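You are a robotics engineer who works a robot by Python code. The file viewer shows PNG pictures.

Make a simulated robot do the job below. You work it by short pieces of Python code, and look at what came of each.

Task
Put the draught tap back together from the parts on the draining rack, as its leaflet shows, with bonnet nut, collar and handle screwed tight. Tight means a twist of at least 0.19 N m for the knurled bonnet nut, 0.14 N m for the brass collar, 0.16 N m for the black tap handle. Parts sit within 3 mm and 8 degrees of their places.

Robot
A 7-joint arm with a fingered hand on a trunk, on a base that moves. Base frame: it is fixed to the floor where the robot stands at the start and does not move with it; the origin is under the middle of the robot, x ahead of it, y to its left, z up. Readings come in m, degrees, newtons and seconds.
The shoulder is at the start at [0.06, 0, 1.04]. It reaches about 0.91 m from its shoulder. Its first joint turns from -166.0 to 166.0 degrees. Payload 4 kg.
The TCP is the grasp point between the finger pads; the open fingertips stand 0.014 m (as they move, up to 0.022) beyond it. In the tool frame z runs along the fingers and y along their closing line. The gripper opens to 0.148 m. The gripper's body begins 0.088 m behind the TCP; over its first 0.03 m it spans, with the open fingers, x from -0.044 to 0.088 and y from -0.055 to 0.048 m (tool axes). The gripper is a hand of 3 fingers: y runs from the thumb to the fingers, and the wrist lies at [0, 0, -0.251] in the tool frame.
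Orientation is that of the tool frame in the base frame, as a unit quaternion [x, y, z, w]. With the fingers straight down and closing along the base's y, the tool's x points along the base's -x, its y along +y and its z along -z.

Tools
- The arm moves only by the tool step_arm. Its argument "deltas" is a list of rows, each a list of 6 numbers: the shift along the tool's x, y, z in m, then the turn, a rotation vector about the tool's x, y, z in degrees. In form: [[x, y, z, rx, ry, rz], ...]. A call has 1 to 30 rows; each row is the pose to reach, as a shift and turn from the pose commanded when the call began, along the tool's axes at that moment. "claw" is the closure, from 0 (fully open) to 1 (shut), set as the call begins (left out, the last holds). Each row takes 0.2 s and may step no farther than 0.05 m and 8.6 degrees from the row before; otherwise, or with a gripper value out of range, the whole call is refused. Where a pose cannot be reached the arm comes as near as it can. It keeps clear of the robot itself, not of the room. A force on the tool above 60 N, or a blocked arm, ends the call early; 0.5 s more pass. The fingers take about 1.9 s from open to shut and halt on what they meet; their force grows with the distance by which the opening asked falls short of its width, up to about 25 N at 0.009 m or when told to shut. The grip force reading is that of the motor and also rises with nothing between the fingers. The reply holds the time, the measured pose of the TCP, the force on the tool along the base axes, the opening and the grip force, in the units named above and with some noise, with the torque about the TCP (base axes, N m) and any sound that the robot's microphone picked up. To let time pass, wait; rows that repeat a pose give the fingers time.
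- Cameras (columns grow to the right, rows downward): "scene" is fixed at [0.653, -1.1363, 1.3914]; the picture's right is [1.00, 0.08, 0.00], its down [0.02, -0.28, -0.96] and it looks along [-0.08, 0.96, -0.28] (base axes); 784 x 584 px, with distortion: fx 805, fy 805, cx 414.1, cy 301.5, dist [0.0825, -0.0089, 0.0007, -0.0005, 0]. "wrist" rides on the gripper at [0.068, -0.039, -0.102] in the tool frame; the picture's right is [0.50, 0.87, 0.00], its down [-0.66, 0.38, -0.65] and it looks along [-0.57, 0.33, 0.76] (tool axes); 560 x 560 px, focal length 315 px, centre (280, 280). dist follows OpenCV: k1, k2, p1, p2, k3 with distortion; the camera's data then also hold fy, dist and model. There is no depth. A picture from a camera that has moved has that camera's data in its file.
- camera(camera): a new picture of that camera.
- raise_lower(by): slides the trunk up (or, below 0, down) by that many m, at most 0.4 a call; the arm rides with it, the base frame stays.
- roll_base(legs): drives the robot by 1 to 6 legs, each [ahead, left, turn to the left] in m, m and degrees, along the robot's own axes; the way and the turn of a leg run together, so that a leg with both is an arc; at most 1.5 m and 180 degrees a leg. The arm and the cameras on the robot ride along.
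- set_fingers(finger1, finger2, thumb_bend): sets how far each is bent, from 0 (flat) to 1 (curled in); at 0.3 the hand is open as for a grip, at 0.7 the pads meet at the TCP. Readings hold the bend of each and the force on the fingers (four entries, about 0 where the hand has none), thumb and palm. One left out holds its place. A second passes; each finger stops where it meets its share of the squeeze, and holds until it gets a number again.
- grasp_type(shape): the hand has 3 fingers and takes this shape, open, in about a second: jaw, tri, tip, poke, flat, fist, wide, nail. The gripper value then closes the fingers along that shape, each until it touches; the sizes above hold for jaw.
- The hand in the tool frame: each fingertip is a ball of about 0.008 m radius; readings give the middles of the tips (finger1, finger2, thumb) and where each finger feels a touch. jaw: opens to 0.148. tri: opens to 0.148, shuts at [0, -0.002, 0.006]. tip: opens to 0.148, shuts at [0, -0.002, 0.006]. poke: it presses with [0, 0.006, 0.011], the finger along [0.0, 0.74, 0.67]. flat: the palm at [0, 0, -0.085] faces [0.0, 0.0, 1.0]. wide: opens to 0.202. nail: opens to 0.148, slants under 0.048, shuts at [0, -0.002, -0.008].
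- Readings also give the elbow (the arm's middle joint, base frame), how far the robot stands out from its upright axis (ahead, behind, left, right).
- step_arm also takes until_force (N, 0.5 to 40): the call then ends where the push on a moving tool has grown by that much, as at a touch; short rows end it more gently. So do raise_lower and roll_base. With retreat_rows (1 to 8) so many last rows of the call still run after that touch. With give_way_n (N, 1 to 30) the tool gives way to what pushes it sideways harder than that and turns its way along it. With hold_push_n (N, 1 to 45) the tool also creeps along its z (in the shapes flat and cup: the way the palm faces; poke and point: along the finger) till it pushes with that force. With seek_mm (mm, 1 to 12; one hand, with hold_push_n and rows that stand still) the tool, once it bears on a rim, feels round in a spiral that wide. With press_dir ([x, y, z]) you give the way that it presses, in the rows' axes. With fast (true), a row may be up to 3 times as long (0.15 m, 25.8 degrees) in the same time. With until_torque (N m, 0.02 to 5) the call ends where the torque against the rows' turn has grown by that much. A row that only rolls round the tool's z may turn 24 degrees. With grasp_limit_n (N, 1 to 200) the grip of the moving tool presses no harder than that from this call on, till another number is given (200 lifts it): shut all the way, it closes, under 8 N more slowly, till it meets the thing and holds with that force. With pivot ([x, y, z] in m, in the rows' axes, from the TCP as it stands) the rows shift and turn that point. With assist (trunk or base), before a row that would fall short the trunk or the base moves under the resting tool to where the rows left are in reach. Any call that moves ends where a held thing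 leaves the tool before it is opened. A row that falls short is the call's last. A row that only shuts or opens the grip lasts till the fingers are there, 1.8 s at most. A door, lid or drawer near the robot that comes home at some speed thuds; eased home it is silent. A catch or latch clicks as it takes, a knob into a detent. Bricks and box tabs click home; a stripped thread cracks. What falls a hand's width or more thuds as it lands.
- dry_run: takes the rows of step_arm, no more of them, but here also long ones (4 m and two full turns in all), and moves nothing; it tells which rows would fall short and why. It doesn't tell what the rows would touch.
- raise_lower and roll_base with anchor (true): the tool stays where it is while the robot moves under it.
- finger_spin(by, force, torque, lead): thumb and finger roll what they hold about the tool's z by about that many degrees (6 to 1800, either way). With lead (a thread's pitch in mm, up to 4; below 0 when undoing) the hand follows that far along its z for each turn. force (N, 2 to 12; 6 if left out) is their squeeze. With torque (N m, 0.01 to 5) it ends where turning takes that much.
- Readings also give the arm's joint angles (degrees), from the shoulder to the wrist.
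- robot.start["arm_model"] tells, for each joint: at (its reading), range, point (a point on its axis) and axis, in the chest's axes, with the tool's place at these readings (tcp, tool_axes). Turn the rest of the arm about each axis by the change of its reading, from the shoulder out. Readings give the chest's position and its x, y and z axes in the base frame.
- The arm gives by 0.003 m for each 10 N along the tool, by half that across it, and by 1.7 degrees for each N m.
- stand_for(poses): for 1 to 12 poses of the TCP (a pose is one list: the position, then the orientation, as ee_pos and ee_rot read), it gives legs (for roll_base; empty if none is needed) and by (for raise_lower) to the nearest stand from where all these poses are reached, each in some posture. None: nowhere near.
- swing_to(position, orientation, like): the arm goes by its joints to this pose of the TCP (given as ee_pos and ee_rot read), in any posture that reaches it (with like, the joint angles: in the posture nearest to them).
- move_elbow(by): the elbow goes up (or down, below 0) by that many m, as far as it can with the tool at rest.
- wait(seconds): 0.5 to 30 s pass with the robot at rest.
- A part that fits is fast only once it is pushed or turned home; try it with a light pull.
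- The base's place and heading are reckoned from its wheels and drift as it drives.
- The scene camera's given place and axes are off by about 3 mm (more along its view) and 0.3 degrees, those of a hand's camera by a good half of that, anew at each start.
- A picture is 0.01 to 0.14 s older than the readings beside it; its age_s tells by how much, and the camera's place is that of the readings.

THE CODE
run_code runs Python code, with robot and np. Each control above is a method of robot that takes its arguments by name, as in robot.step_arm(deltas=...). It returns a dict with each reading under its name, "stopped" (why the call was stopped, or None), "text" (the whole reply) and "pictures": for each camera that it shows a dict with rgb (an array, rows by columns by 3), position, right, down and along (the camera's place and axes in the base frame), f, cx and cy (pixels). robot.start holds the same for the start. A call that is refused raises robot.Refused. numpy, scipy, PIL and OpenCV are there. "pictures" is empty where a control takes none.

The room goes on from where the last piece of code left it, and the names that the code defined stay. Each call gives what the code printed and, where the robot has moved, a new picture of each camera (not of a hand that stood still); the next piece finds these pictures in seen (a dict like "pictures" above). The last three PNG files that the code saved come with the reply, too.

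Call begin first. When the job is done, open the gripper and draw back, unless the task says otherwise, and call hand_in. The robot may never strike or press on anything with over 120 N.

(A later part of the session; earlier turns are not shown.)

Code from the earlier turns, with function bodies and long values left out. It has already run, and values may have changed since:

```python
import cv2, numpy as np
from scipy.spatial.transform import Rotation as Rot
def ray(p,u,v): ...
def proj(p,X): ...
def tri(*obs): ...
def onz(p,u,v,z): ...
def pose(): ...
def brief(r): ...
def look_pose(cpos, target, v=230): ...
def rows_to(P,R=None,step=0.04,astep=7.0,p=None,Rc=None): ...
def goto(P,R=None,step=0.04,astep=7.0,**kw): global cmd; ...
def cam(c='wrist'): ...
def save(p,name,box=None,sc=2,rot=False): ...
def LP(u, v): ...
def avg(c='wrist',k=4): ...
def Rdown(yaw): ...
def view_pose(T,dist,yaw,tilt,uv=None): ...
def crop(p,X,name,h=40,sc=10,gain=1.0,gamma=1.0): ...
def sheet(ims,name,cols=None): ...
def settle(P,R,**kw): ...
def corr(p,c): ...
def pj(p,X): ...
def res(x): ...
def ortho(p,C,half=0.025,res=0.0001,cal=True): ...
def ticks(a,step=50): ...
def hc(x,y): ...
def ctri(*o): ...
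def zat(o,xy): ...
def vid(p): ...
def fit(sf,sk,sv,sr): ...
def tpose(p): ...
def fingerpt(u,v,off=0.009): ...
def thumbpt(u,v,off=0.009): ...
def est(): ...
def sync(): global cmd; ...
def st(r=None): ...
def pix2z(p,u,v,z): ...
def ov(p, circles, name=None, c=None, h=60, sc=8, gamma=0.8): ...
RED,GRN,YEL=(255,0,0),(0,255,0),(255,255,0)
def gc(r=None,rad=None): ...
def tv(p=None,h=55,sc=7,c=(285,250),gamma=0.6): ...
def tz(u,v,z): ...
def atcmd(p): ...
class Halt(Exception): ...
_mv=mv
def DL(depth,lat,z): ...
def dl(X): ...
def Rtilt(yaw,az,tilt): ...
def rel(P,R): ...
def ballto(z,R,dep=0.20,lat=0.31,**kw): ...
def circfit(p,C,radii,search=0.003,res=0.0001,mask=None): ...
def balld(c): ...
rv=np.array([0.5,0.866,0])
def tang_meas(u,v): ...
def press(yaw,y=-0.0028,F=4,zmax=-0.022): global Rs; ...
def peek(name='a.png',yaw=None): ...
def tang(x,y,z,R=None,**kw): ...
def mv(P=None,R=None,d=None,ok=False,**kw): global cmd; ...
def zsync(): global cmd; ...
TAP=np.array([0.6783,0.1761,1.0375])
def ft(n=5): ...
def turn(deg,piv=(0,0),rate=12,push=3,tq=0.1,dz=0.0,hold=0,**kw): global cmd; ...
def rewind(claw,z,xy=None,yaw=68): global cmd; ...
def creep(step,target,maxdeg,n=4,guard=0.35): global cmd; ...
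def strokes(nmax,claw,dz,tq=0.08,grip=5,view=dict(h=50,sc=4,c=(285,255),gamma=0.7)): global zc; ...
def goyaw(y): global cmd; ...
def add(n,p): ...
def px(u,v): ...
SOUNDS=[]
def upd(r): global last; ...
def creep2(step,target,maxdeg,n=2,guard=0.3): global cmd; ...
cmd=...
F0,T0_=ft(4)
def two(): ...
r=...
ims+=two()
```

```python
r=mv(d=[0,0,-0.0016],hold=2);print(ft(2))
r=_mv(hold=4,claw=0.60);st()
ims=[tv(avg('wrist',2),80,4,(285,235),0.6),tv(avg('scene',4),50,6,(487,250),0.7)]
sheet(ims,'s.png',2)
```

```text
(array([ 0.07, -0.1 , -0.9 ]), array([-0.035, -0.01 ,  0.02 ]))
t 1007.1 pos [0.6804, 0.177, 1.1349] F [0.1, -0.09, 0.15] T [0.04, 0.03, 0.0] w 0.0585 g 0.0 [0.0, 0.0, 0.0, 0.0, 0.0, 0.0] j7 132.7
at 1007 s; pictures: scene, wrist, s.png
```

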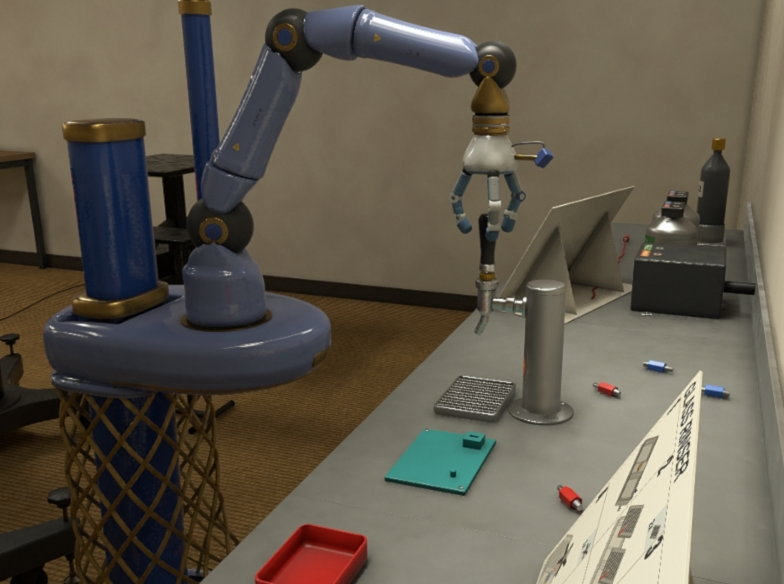

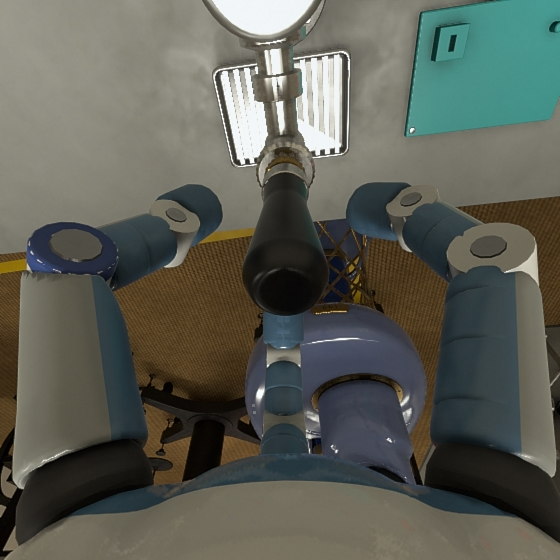

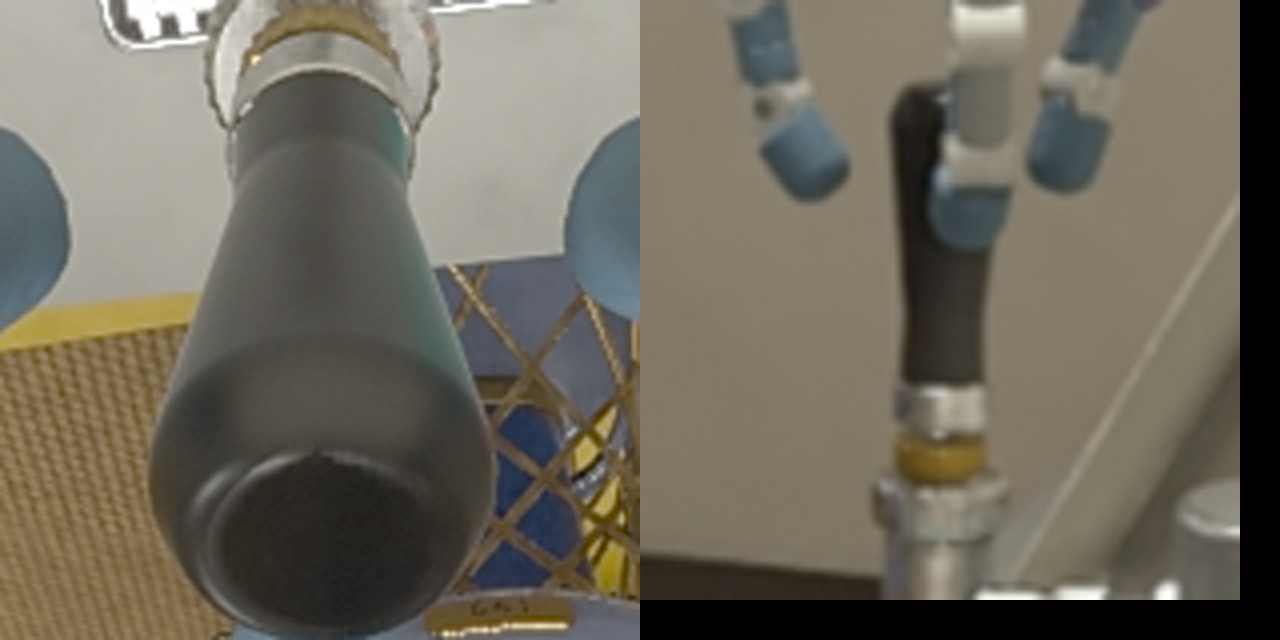

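```python
zc=1.1345
def hstrokes(n,dz=0.00125,tq=0.09):
    global zc
    for k in range(n):
        r=rewind(0.66,zc)
        r=mv(hold=6,claw=1.0,grasp_limit_n=2.5)
        r=mv(hold=3,claw=1.0,grasp_limit_n=7);st();print(gc()[0])
        r=turn(300,(0,0),rate=13,push=0,tq=tq,dz=dz,hold=2)
        zc-=dz
        ims.extend(two())
        if r['stopped'] or r['ft_torque'][2]>0.11 or abs(r.get('mean force',[0,0,0])[2])>4: break
ims=[]
hstrokes(2)
sheet(ims,'s.png',2)
```

```text
t 1015.4 pos [0.6772, 0.1764, 1.1319] F [0.22, 0.04, -0.09] T [-0.01, -0.03, 0.03] w 0.026 g 7.3 [6.1, 6.9, 0.1, 0.0, 6.8, 0.0] j7 -154.3 
[0.0006 0.001  0.006 ]
turned 300.0 z 1.1333 dxy [-0.1  0.6] t 1020.7 pos [0.6784, 0.1765, 1.1332] F [-0.53, -0.45, -0.1] T [-0.03, 0.03, 0.02] w 0.0258 g 6.9 [6.0, 6.8, 0.0, 0.0, 6.7, 0.0] j7 132.6 
t 1029.9 pos [0.6782, 0.1764, 1.1336] F [0.09, 0.1, -0.23] T [0.03, 0.01, 0.05] w 0.0283 g 7.1 [5.7, 5.2, 0.1, 0.1, 5.3, 0.1] j7 -154.8 
[-0.0003  0.0012  0.0051]
turned 300.0 z 1.1324 dxy [-0.3  0.5] t 1035.2 pos [0.6779, 0.1761, 1.1325] F [-0.2, -0.04, -0.21] T [-0.02, 0.03, 0.01] w 0.0285 g 6.6 [6.0, 6.0, 0.0, 0.0, 5.5, 0.0] j7 132.3
at 1035 s; pictures: scene, wrist, s.png
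```

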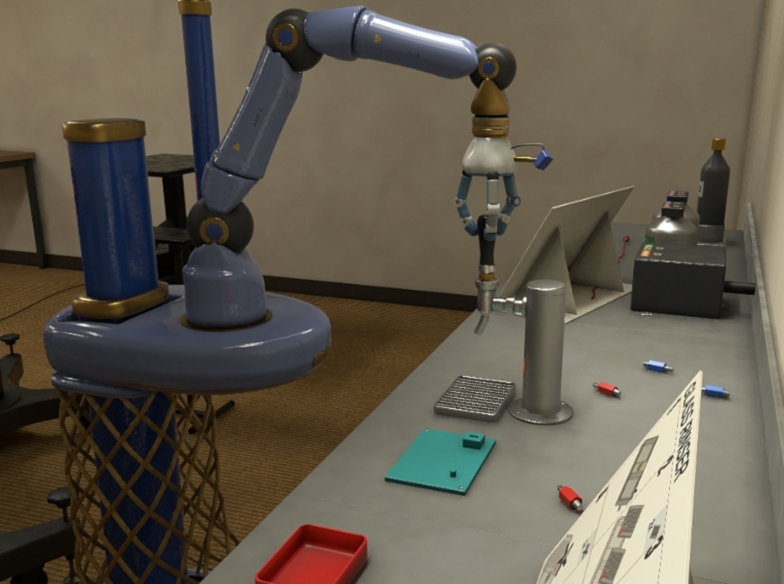

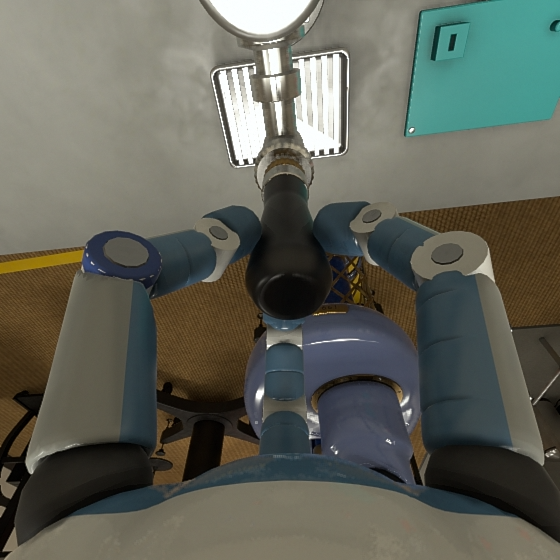

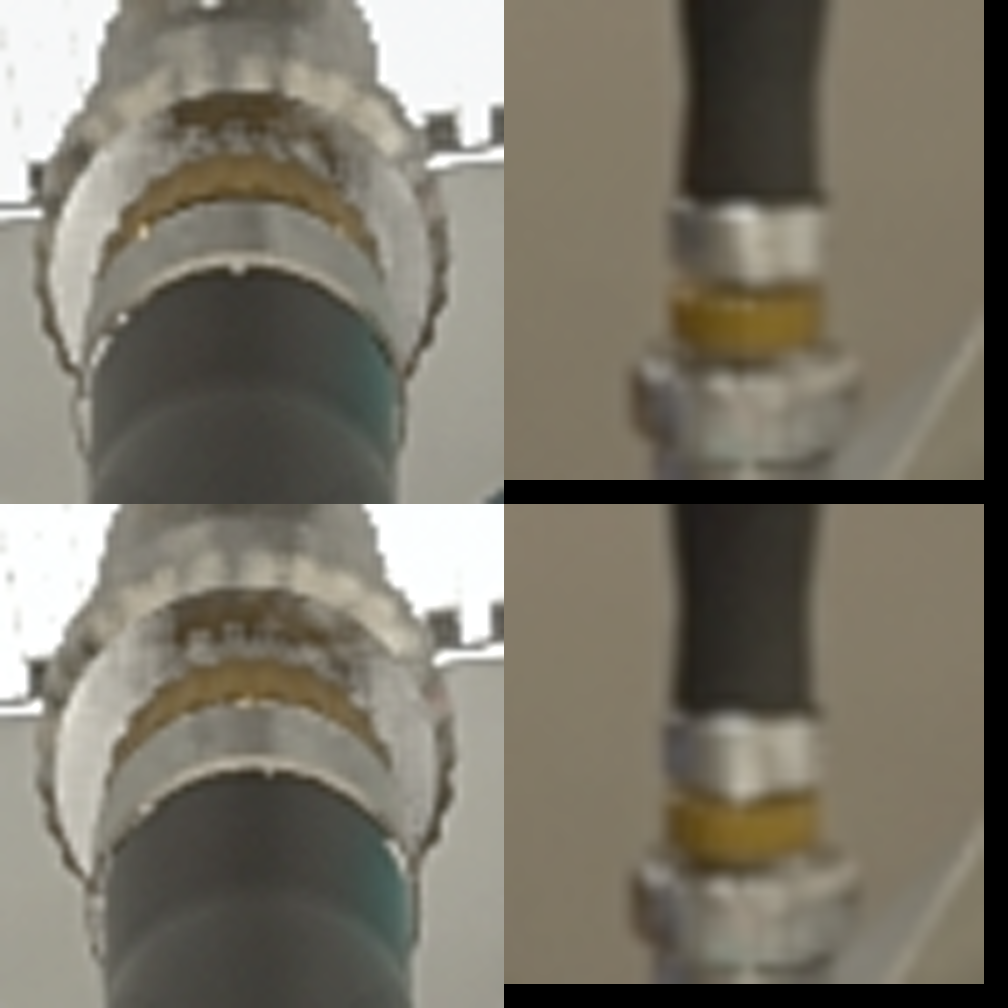

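```python
ims=[]
hstrokes(3)
sheet(ims,'s.png',2);print(zc,cmd[0])
```

```text
t 1044.2 pos [0.6783, 0.176, 1.1317] F [0.27, -0.03, -0.18] T [0.0, 0.02, 0.0] w 0.0267 g 6.7 [5.7, 5.3, 0.1, 0.0, 6.0, 0.1] j7 -154.8 
[-0.0002  0.0011  0.0057]
turned 300.0 z 1.1299 dxy [1.1 0.8] t 1050.2 pos [0.6793, 0.1774, 1.1298] F [-0.08, -0.29, 1.29] T [-0.01, 0.0, 0.0] w 0.0269 g 5.8 [5.1, 3.6, 0.0, 0.1, 5.0, 0.0] j7 131.9 
t 1059.7 pos [0.6783, 0.1753, 1.1294] F [-0.14, 0.16, 0.02] T [0.01, 0.0, 0.01] w 0.0269 g 6.9 [5.7, 6.3, 0.0, 0.0, 5.6, 0.0] j7 -154.7 
[ 0.0012 -0.0004  0.0061]
STOP stopped in row 22: the torque grew by the amount asked; the commanded pose is now the measured one
turned 257.1 z 1.1296 dxy [-0.3 -0.2] t 1064.5 pos [0.6772, 0.1753, 1.1293] F [0.3, 0.2, 0.5] T [0.01, 0.03, 0.13] w 0.0265 g 7.4 [4.5, 8.8, 0.0, 0.1, 6.4, 0.0] j7 90.7 
1.1295000000000002 [0.6783 0.1761 1.1296]
at 1064 s; pictures: scene, wrist, s.png
```

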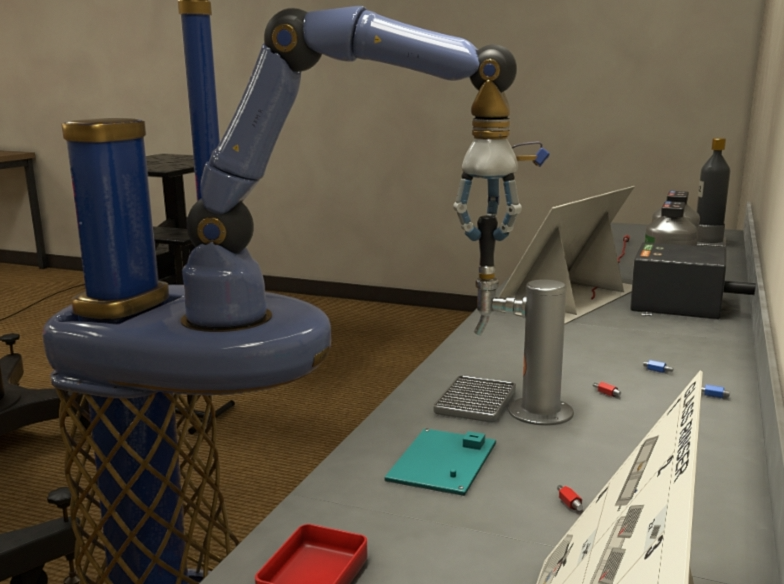

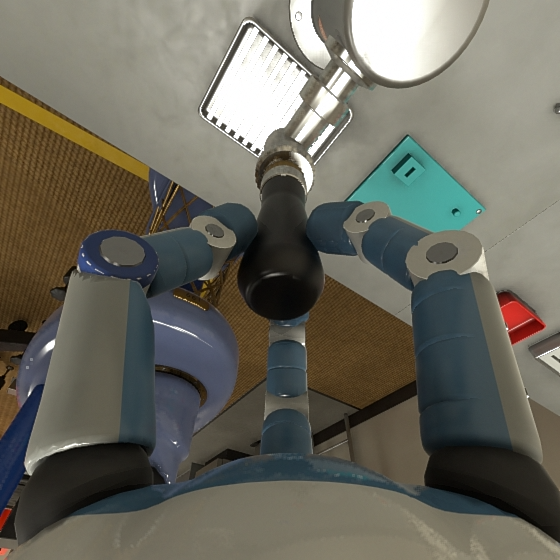

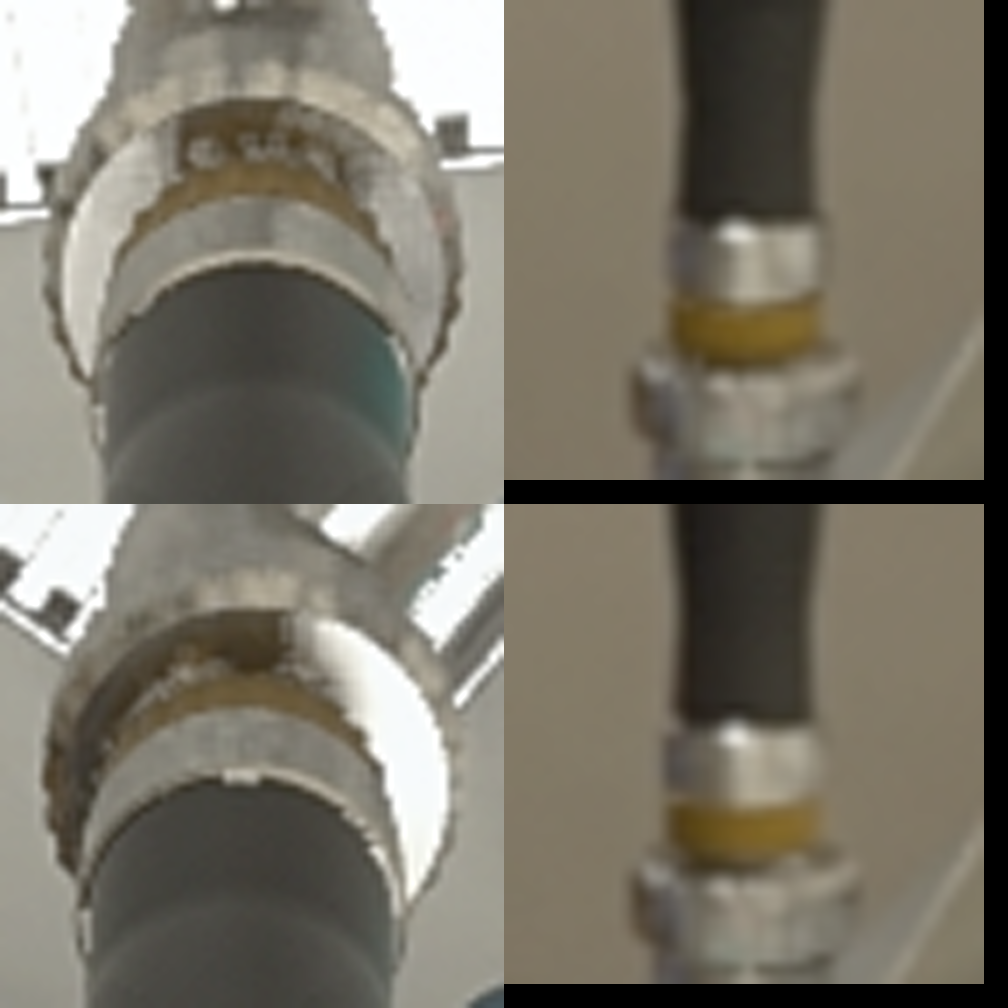

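```python
r=rewind(0.66,1.1305,yaw=-20)
F0,T0_=ft(8);print(F0,T0_)
r=mv(hold=6,claw=1.0,grasp_limit_n=2.5)
r=mv(hold=4,claw=1.0,grasp_limit_n=8)
r=mv(hold=4,claw=1.0,grasp_limit_n=16);st();print(gc()[0],ft(3))
ims=two()
tot=0;prev=0
while tot<30:
    r=upd(robot.step_arm(deltas=[[0,0,0,0,0,0.75],[0,0,0,0,0,1.5]],until_torque=0.2))
    cmd=(cmd[0],cmd[1]*Rot.from_euler('z',1.5,degrees=True));tot+=1.5
    r2=upd(robot.wait(seconds=0.5))
    Tz=(r['ft_torque'][2]+r2['ft_torque'][2])/2-T0_[2]
    print(tot,r['time_s'],'Tz %.3f'%Tz,r2['mean force'],[r['finger forces'][i] for i in(0,1,4)])
    if r['stopped']: print(r['stopped']);sync();break
    if Tz>0.22: break
print(ft(8)[1]-T0_,SOUNDS)
ims+=two()
sheet(ims,'s.png',2)
```

```text
[-0.0563  0.11   -0.0738] [ 0.0025  0.0062 -0.0037]
t 1077.7 pos [0.6776, 0.1758, 1.1313] F [0.45, -0.54, -0.15] T [-0.06, -0.01, -0.07] w 0.0275 g 11.1 [8.7, 8.9, 0.0, 0.1, 9.3, 0.1] j7 -71.2 
[0.0012 0.0008 0.0048] (array([-0.0967, -0.2733,  0.0133]), array([-0.0167, -0.0033,  0.0033]))
1.5 1079.8 Tz 0.004 [0.06, -0.13, -0.41] [8.7, 8.9, 9.3]
3.0 1080.9 Tz 0.049 [0.17, -0.39, 0.35] [9.3, 8.8, 9.5]
4.5 1082.0 Tz 0.099 [-0.37, -1.18, -0.29] [13.8, 13.2, 14.4]
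6.0 1083.2 Tz 0.099 [0.02, -0.71, 0.22] [14.5, 13.4, 15.0]
7.5 1084.3 Tz 0.189 [-0.08, -0.68, -0.21] [14.4, 13.0, 15.3]
9.0 1085.6 Tz 0.199 [-0.39, -1.39, 0.49] [14.7, 13.4, 15.5]
10.5 1086.6 Tz 0.214 [0.09, -0.79, 0.07] [14.8, 13.7, 15.7]
12.0 1087.8 Tz 0.249 [-0.08, -1.56, 0.09] [14.4, 14.3, 15.8]
[-0.0413 -0.0112  0.25  ] []
at 1092 s; pictures: scene, wrist, s.png
```

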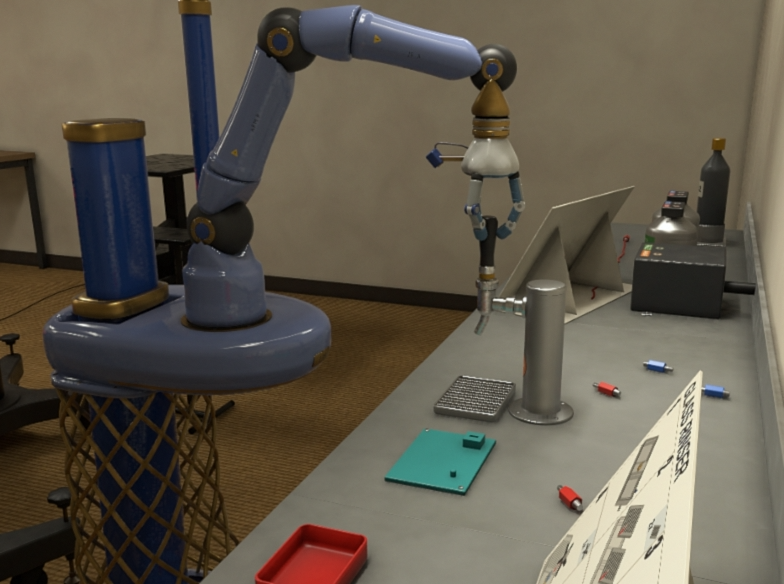

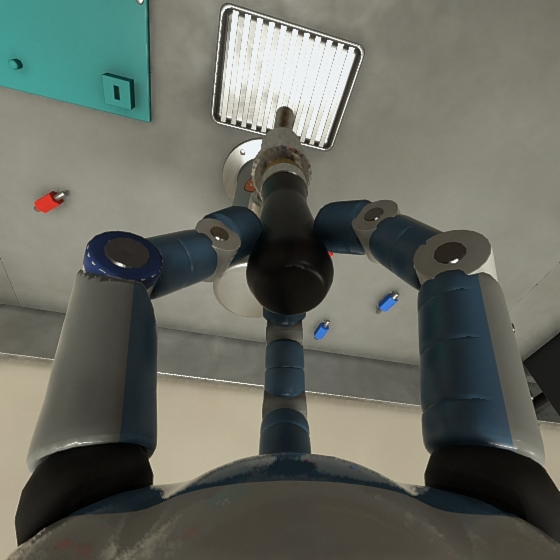

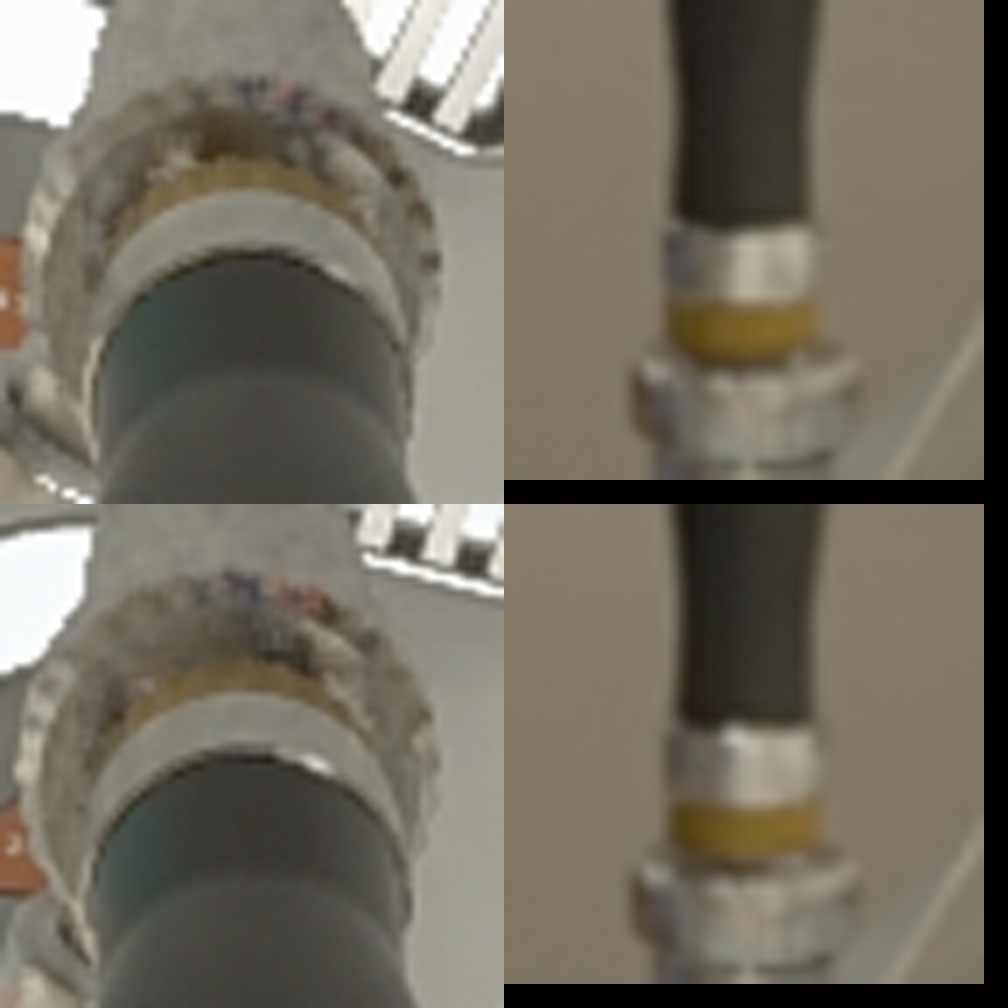

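```python
n1=creep2(-2,-0.06,12,n=3)
r=mv(hold=3,claw=1.0,grasp_limit_n=8)
n2=creep2(-1.5,0.025,18,n=5)
print(n1,n2)
```

```text
-2 Tz 0.206 [-0.4 -1.1 -0. ] [13.5, 15.1, 15.3] [1.4 1.8 5.4]
-4 Tz 0.131 [-0.1 -0.9 -0. ] [13.5, 14.8, 15.1] [1.4 1.8 5.4]
-6 Tz 0.054 [-0.2 -0.3  0.2] [13.4, 14.6, 14.7] [1.  2.1 5.5]
-1.5 Tz -0.003 [ 0.1 -0.1 -0. ] [5.0, 4.9, 4.8] [1.  1.4 6. ]
-3.0 Tz 0.000 [ 0.3 -0.  -0.1] [5.2, 4.5, 4.8] [1.  1.4 6. ]
-4.5 Tz 0.007 [ 0.1 -0.1 -0.1] [4.9, 4.5, 4.9] [1.  1.4 6. ]
-6.0 Tz 0.010 [0.1 0.1 0. ] [4.9, 4.6, 4.7] [2.2 1.6 6.2]
-7.5 Tz 0.004 [-0.1  0.  -0.3] [4.4, 4.6, 4.7] [1.6 1.8 6.2]
-9.0 Tz 0.012 [ 0.  -0.1  0.1] [4.7, 4.8, 4.6] [1.  1.4 5.7]
-10.5 Tz -0.025 [ 0.2 -0.2  0. ] [5.4, 4.7, 4.7] [1.  1.4 5.7]
-12.0 Tz -0.053 [-0.1 -0.2 -0. ] [5.5, 4.9, 5.0] [1.  2.1 4.9]
-6 -12.0
at 1128 s; pictures: scene, wrist
```

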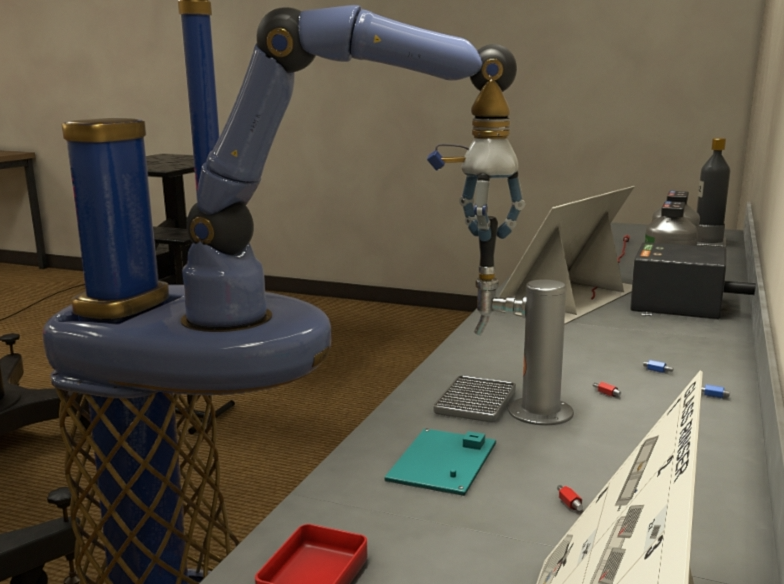

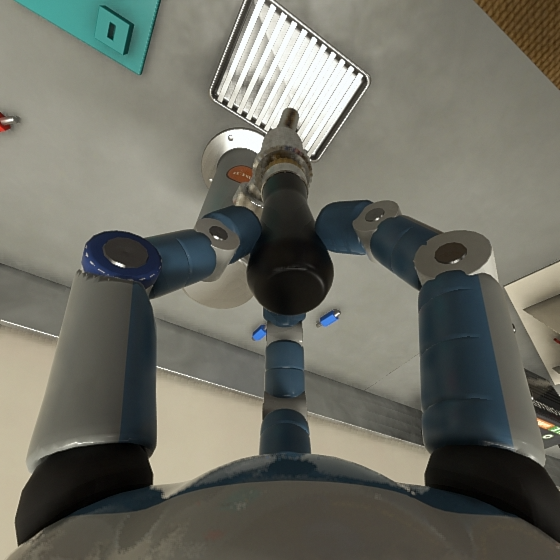

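```python
r=mv(hold=5,claw=1.0,grasp_limit_n=16)
n1=creep2(3,0.06,12,n=2)
n2=creep2(1.5,0.215,12,n=2)
print(n1+n2,ft(6)[1]-T0_)
n3=creep2(-2,-0.06,12,n=2)
r=mv(hold=3,claw=1.0,grasp_limit_n=6)
n4=creep2(-2,0.04,4,n=2)
print(n3,n4,ft(4),gc(),SOUNDS)
```

```text
3 Tz -0.020 [ 0.  -0.3 -0.1] [10.8, 9.4, 9.3] [1.5 1.3 5.9]
6 Tz -0.016 [-0.3  0.1 -0.1] [10.8, 10.1, 9.7] [1.5 2.  5.3]
9 Tz 0.004 [-0.2 -0.1  0.1] [10.7, 10.0, 9.6] [1.5 2.  5.3]
12 Tz 0.020 [ 0.1 -0.2  0. ] [10.5, 9.8, 9.9] [2.1 2.4 5.2]
1.5 Tz 0.054 [ 0.1 -0.4  0.3] [14.5, 12.8, 13.8] [1.5 2.3 5.2]
3.0 Tz 0.094 [ 0.1 -1.1  0. ] [15.1, 12.8, 14.8] [1.6 1.4 5.1]
4.5 Tz 0.177 [-0.1 -1.3 -0.2] [14.9, 12.6, 14.3] [1.6 1.4 5.1]
6.0 Tz 0.204 [-0.3 -1.1  0.1] [15.3, 13.0, 14.8] [1.6 1.4 5.1]
7.5 Tz 0.280 [-0.2 -1.3  0.3] [15.5, 12.9, 15.2] [1.6 1.5 5.2]
19.5 [-0.0242 -0.0029  0.2637]
-2 Tz 0.220 [ 0.1 -1.1  0.1] [14.2, 14.0, 14.3] [1.3 1.8 4.9]
-4 Tz 0.160 [-0.1 -0.9  0. ] [14.1, 13.8, 14.1] [1.7 1.2 5.4]
-6 Tz 0.060 [ 0.1 -0.6 -0.2] [14.8, 13.9, 14.4] [0.9 1.7 5.2]
-8 Tz 0.000 [ 0.2 -0.  -0.1] [10.8, 10.0, 9.6] [1.4 0.8 5.5]
-2 Tz 0.000 [ 0.1 -0.1  0. ] [4.6, 3.5, 3.3] [0.9 1.3 5.1]
-4 Tz 0.017 [ 0.  -0.2 -0.4] [4.2, 3.7, 3.3] [0.9 1.3 5.1]
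-8 -4 (array([-0.0775, -0.1925, -0.005 ]), array([-0.0025, -0.005 ,  0.    ])) (array([0.0018, 0.0012, 0.0056]), np.float64(0.022224959053583744)) []
at 1165 s; pictures: scene, wrist
```

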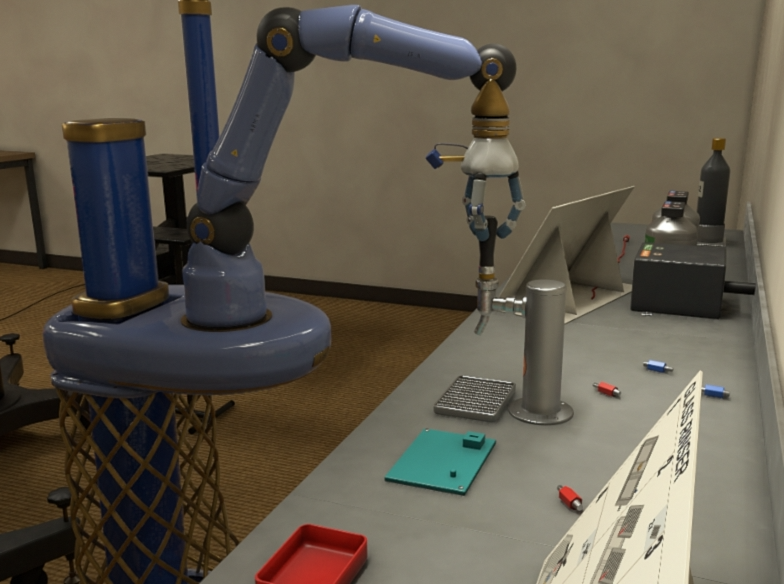

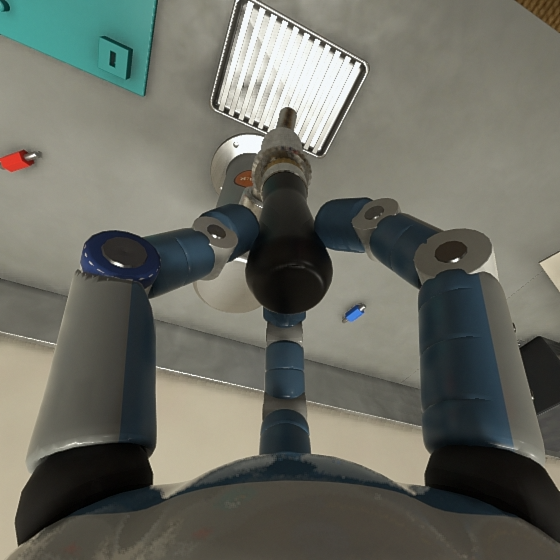

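```python
r=mv(hold=3,claw=1.0,grasp_limit_n=2)
r=_mv(hold=4,claw=0.55);st()
r=upd(robot.wait(seconds=2))
ims=[];V={}
for y in (45,-45,-135,-225):
    goyaw(y);V[y]=avg('wrist',3)
    ims.append(ov(V[y],[(np.r_[TAP[:2],1.0445],0.019,YEL),(np.r_[TAP[:2],1.136],0.0168,RED)],None,c=(285,230),h=90,sc=5,gamma=0.6)[0])
sheet(ims,'s.png',2)
```

```text
t 1168.4 pos [0.6771, 0.1767, 1.1307] F [-0.05, 0.01, -0.56] T [0.03, -0.02, 0.0] w 0.066 g 0.0 [0.1, 0.1, 0.0, 0.0, 0.1, 0.1] j7 -69.5
at 1179 s; pictures: scene, wrist, s.png
```

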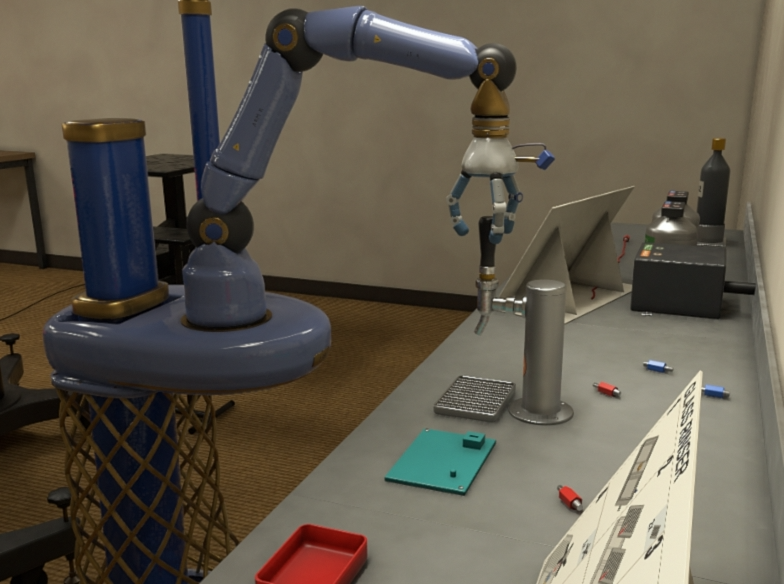

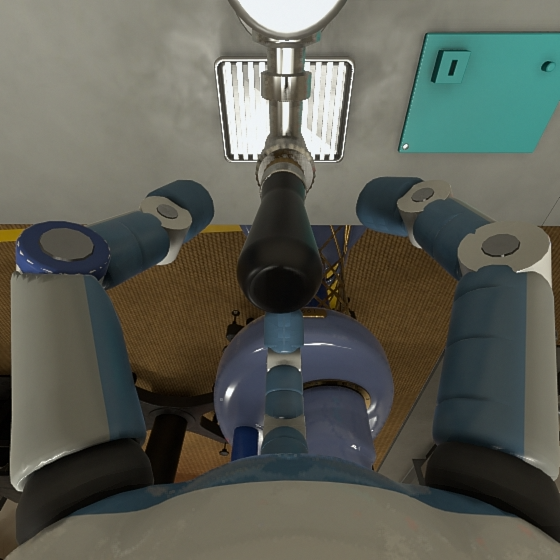

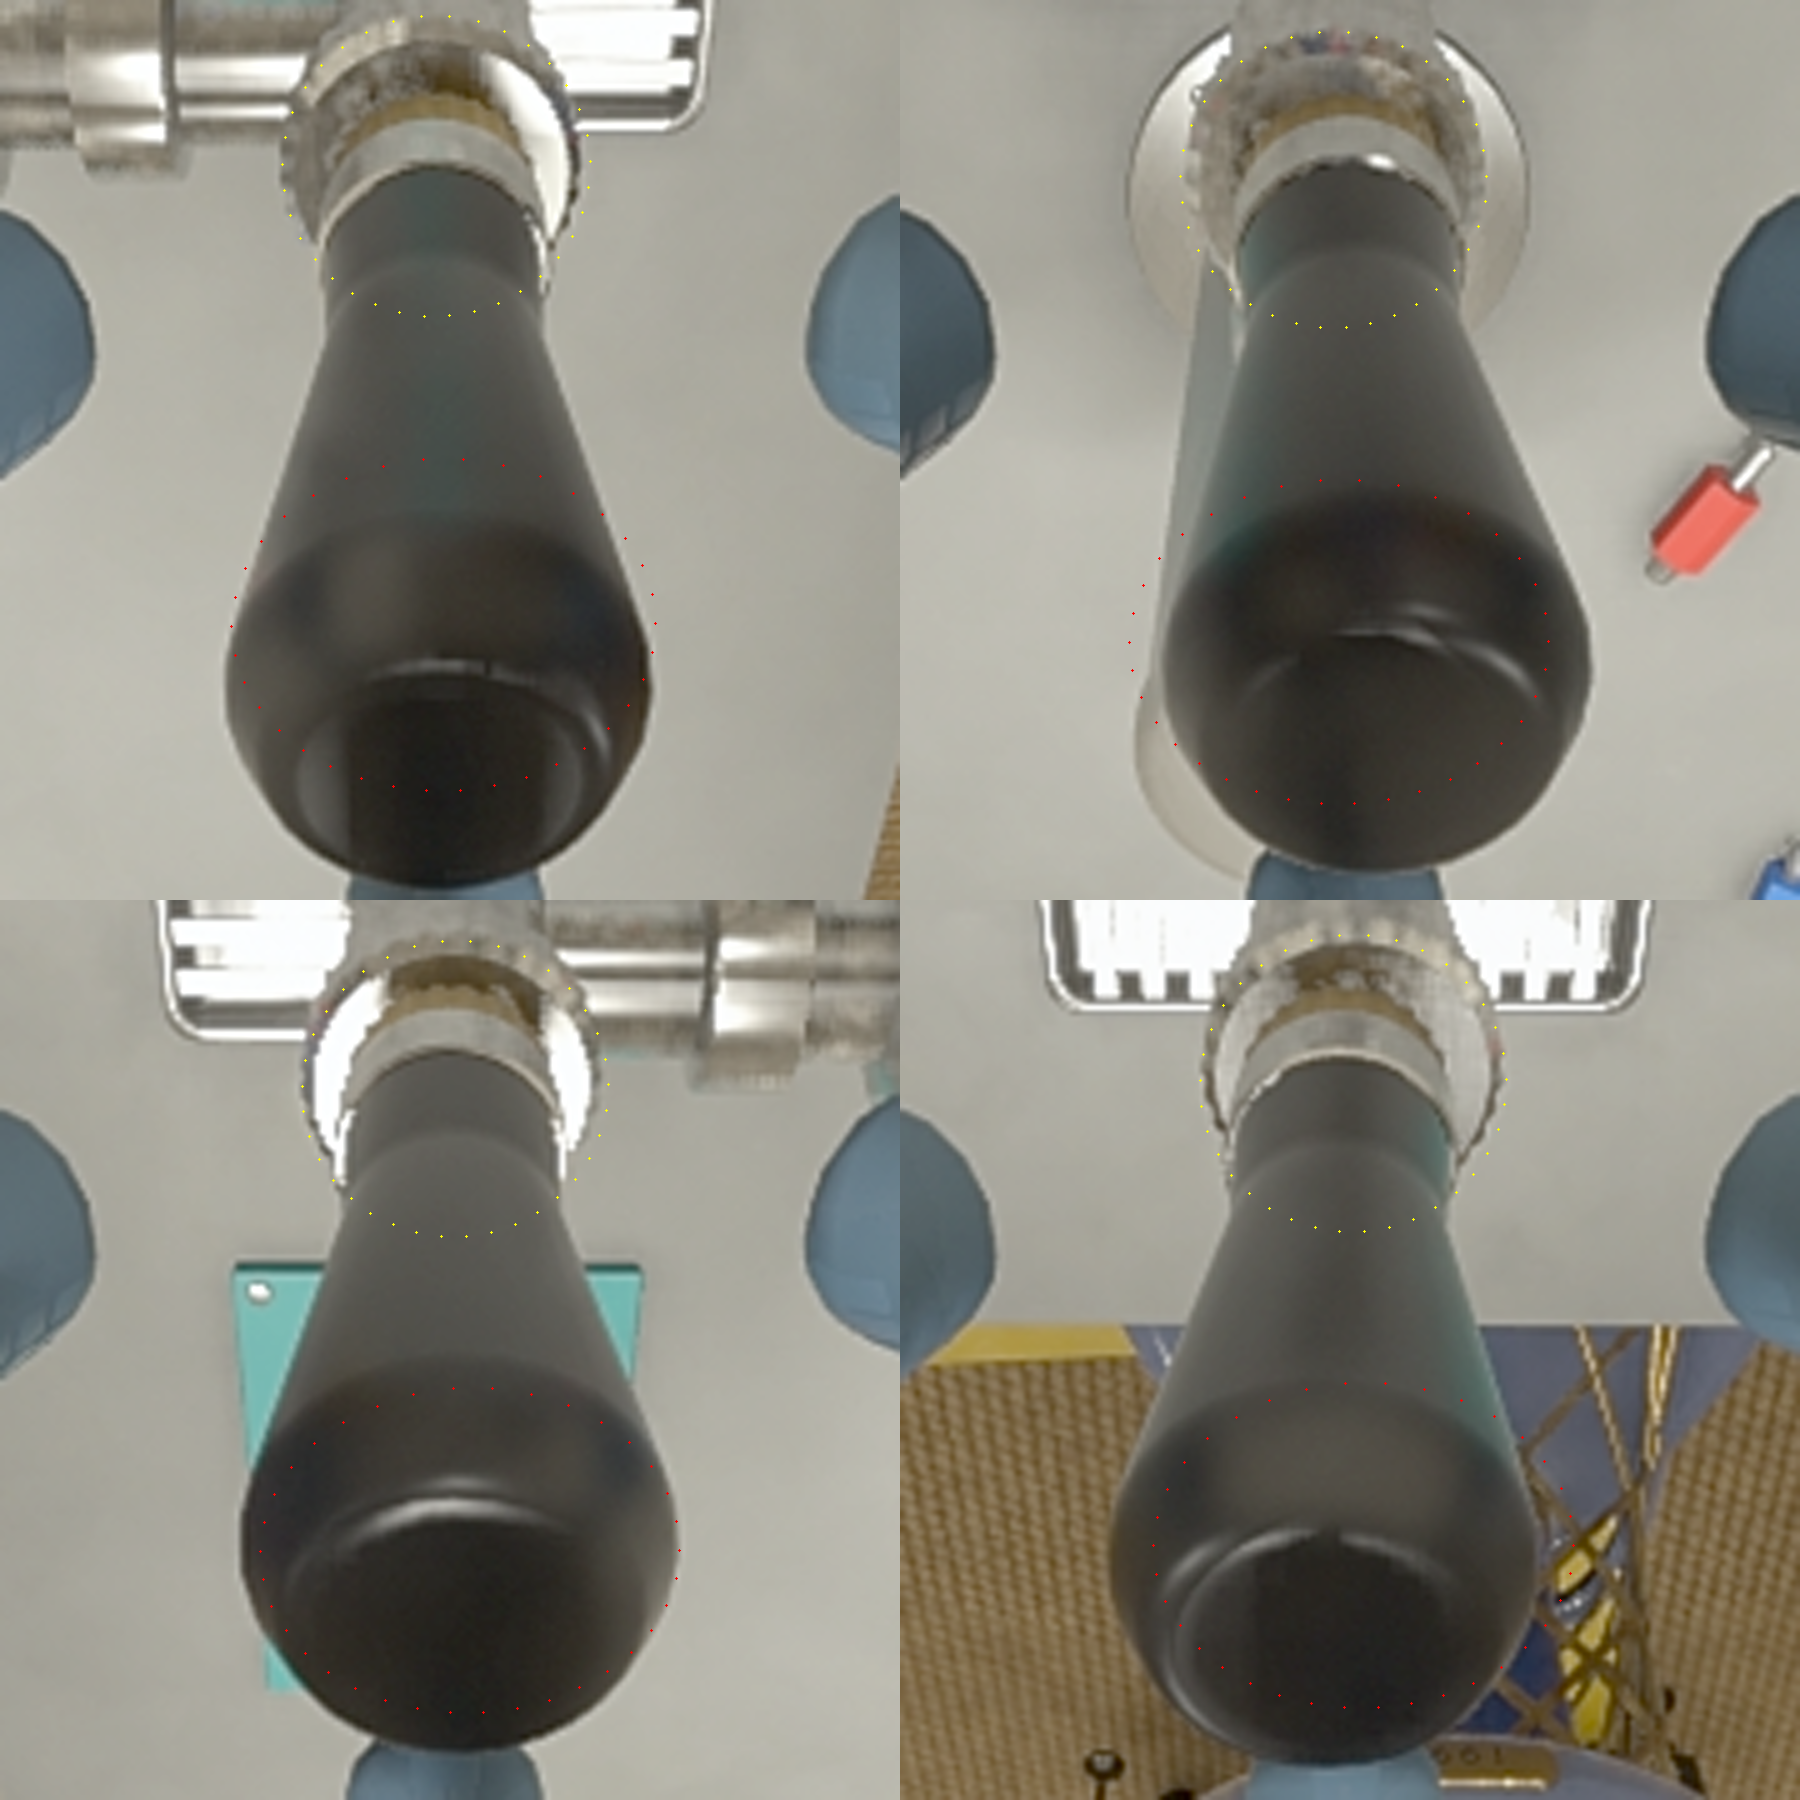

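```python
e=Rdown(-45).apply(rv);print(e)
def heads(p_):
    g=p_['rgb'].astype(float).mean(2)
    return g
goyaw(-45)
r=mv(np.r_[TAP[:2],1.1305]+e*0.003,hold=2,claw=0.70)
r=mv(hold=7,claw=1.0,grasp_limit_n=2)
r=mv(hold=3,claw=1.0,grasp_limit_n=4);st();print(gc())
def vw(): return ov(avg('wrist',2),[],None,c=(285,230),h=90,sc=3,gamma=0.6)[0]
ims=[vw()]
r=mv(d=-e*0.0034,step=0.001,hold=3);st();print(gc(),ft(3))
ims.append(vw())
r=mv(hold=3,claw=1.0,grasp_limit_n=1.5)
r=_mv(hold=4,claw=0.6)
r=upd(robot.wait(seconds=3))
ims.append(vw())
sheet(ims,'s.png',3)
```

```text
[0.2588 0.9659 0.    ]
t 1186.1 pos [0.6803, 0.1799, 1.1304] F [0.07, 0.24, -0.21] T [-0.03, -0.01, -0.01] w 0.028 g 3.5 [2.5, 2.2, 0.0, 0.0, 2.2, 0.0] j7 -46.9 
(array([-0.0003,  0.0015,  0.0053]), np.float64(0.021979333727474085))
t 1187.7 pos [0.677, 0.1753, 1.1301] F [0.04, -0.25, 0.03] T [0.02, 0.01, 0.01] w 0.0275 g 2.6 [2.4, 2.2, 0.0, 0.0, 2.5, 0.0] j7 -47.5 
(array([-0.0003,  0.0015,  0.0053]), np.float64(0.021979333727474085)) (array([ 0.1433, -0.04  ,  0.0667]), array([0.01  , 0.0067, 0.0067]))
at 1195 s; pictures: scene, wrist, s.png
```

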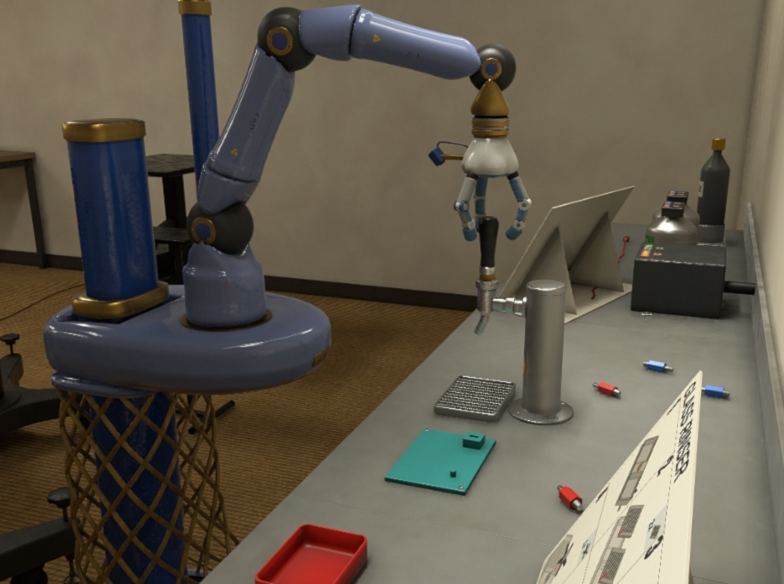

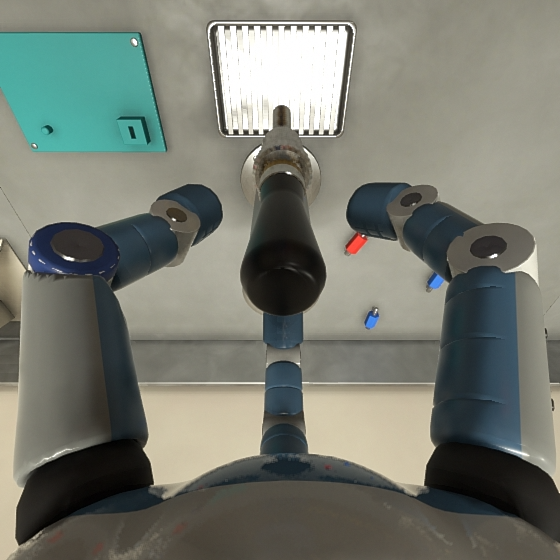

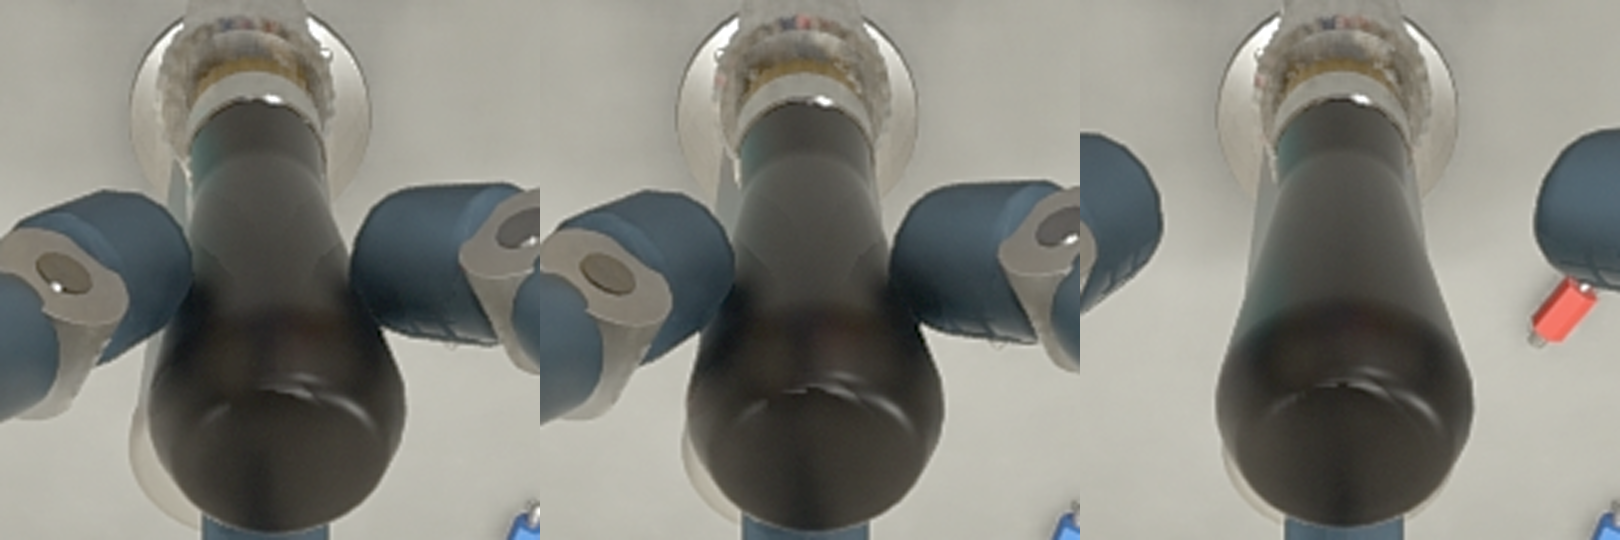

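```python
r=_mv(hold=2,claw=0.5)
r=upd(robot.wait(seconds=10))
ims=[];V={}
for y in (-45,45,-135,-225):
    goyaw(y);V[y]=avg('wrist',3)
    ims.append(ov(V[y],[(np.r_[TAP[:2],1.0445],0.019,YEL),(np.r_[TAP[:2],1.138],0.0168,RED)],None,c=(285,230),h=90,sc=4,gamma=0.6)[0])
sheet(ims,'s.png',2)
```

```text
at 1216 s; pictures: scene, wrist, s.png
```

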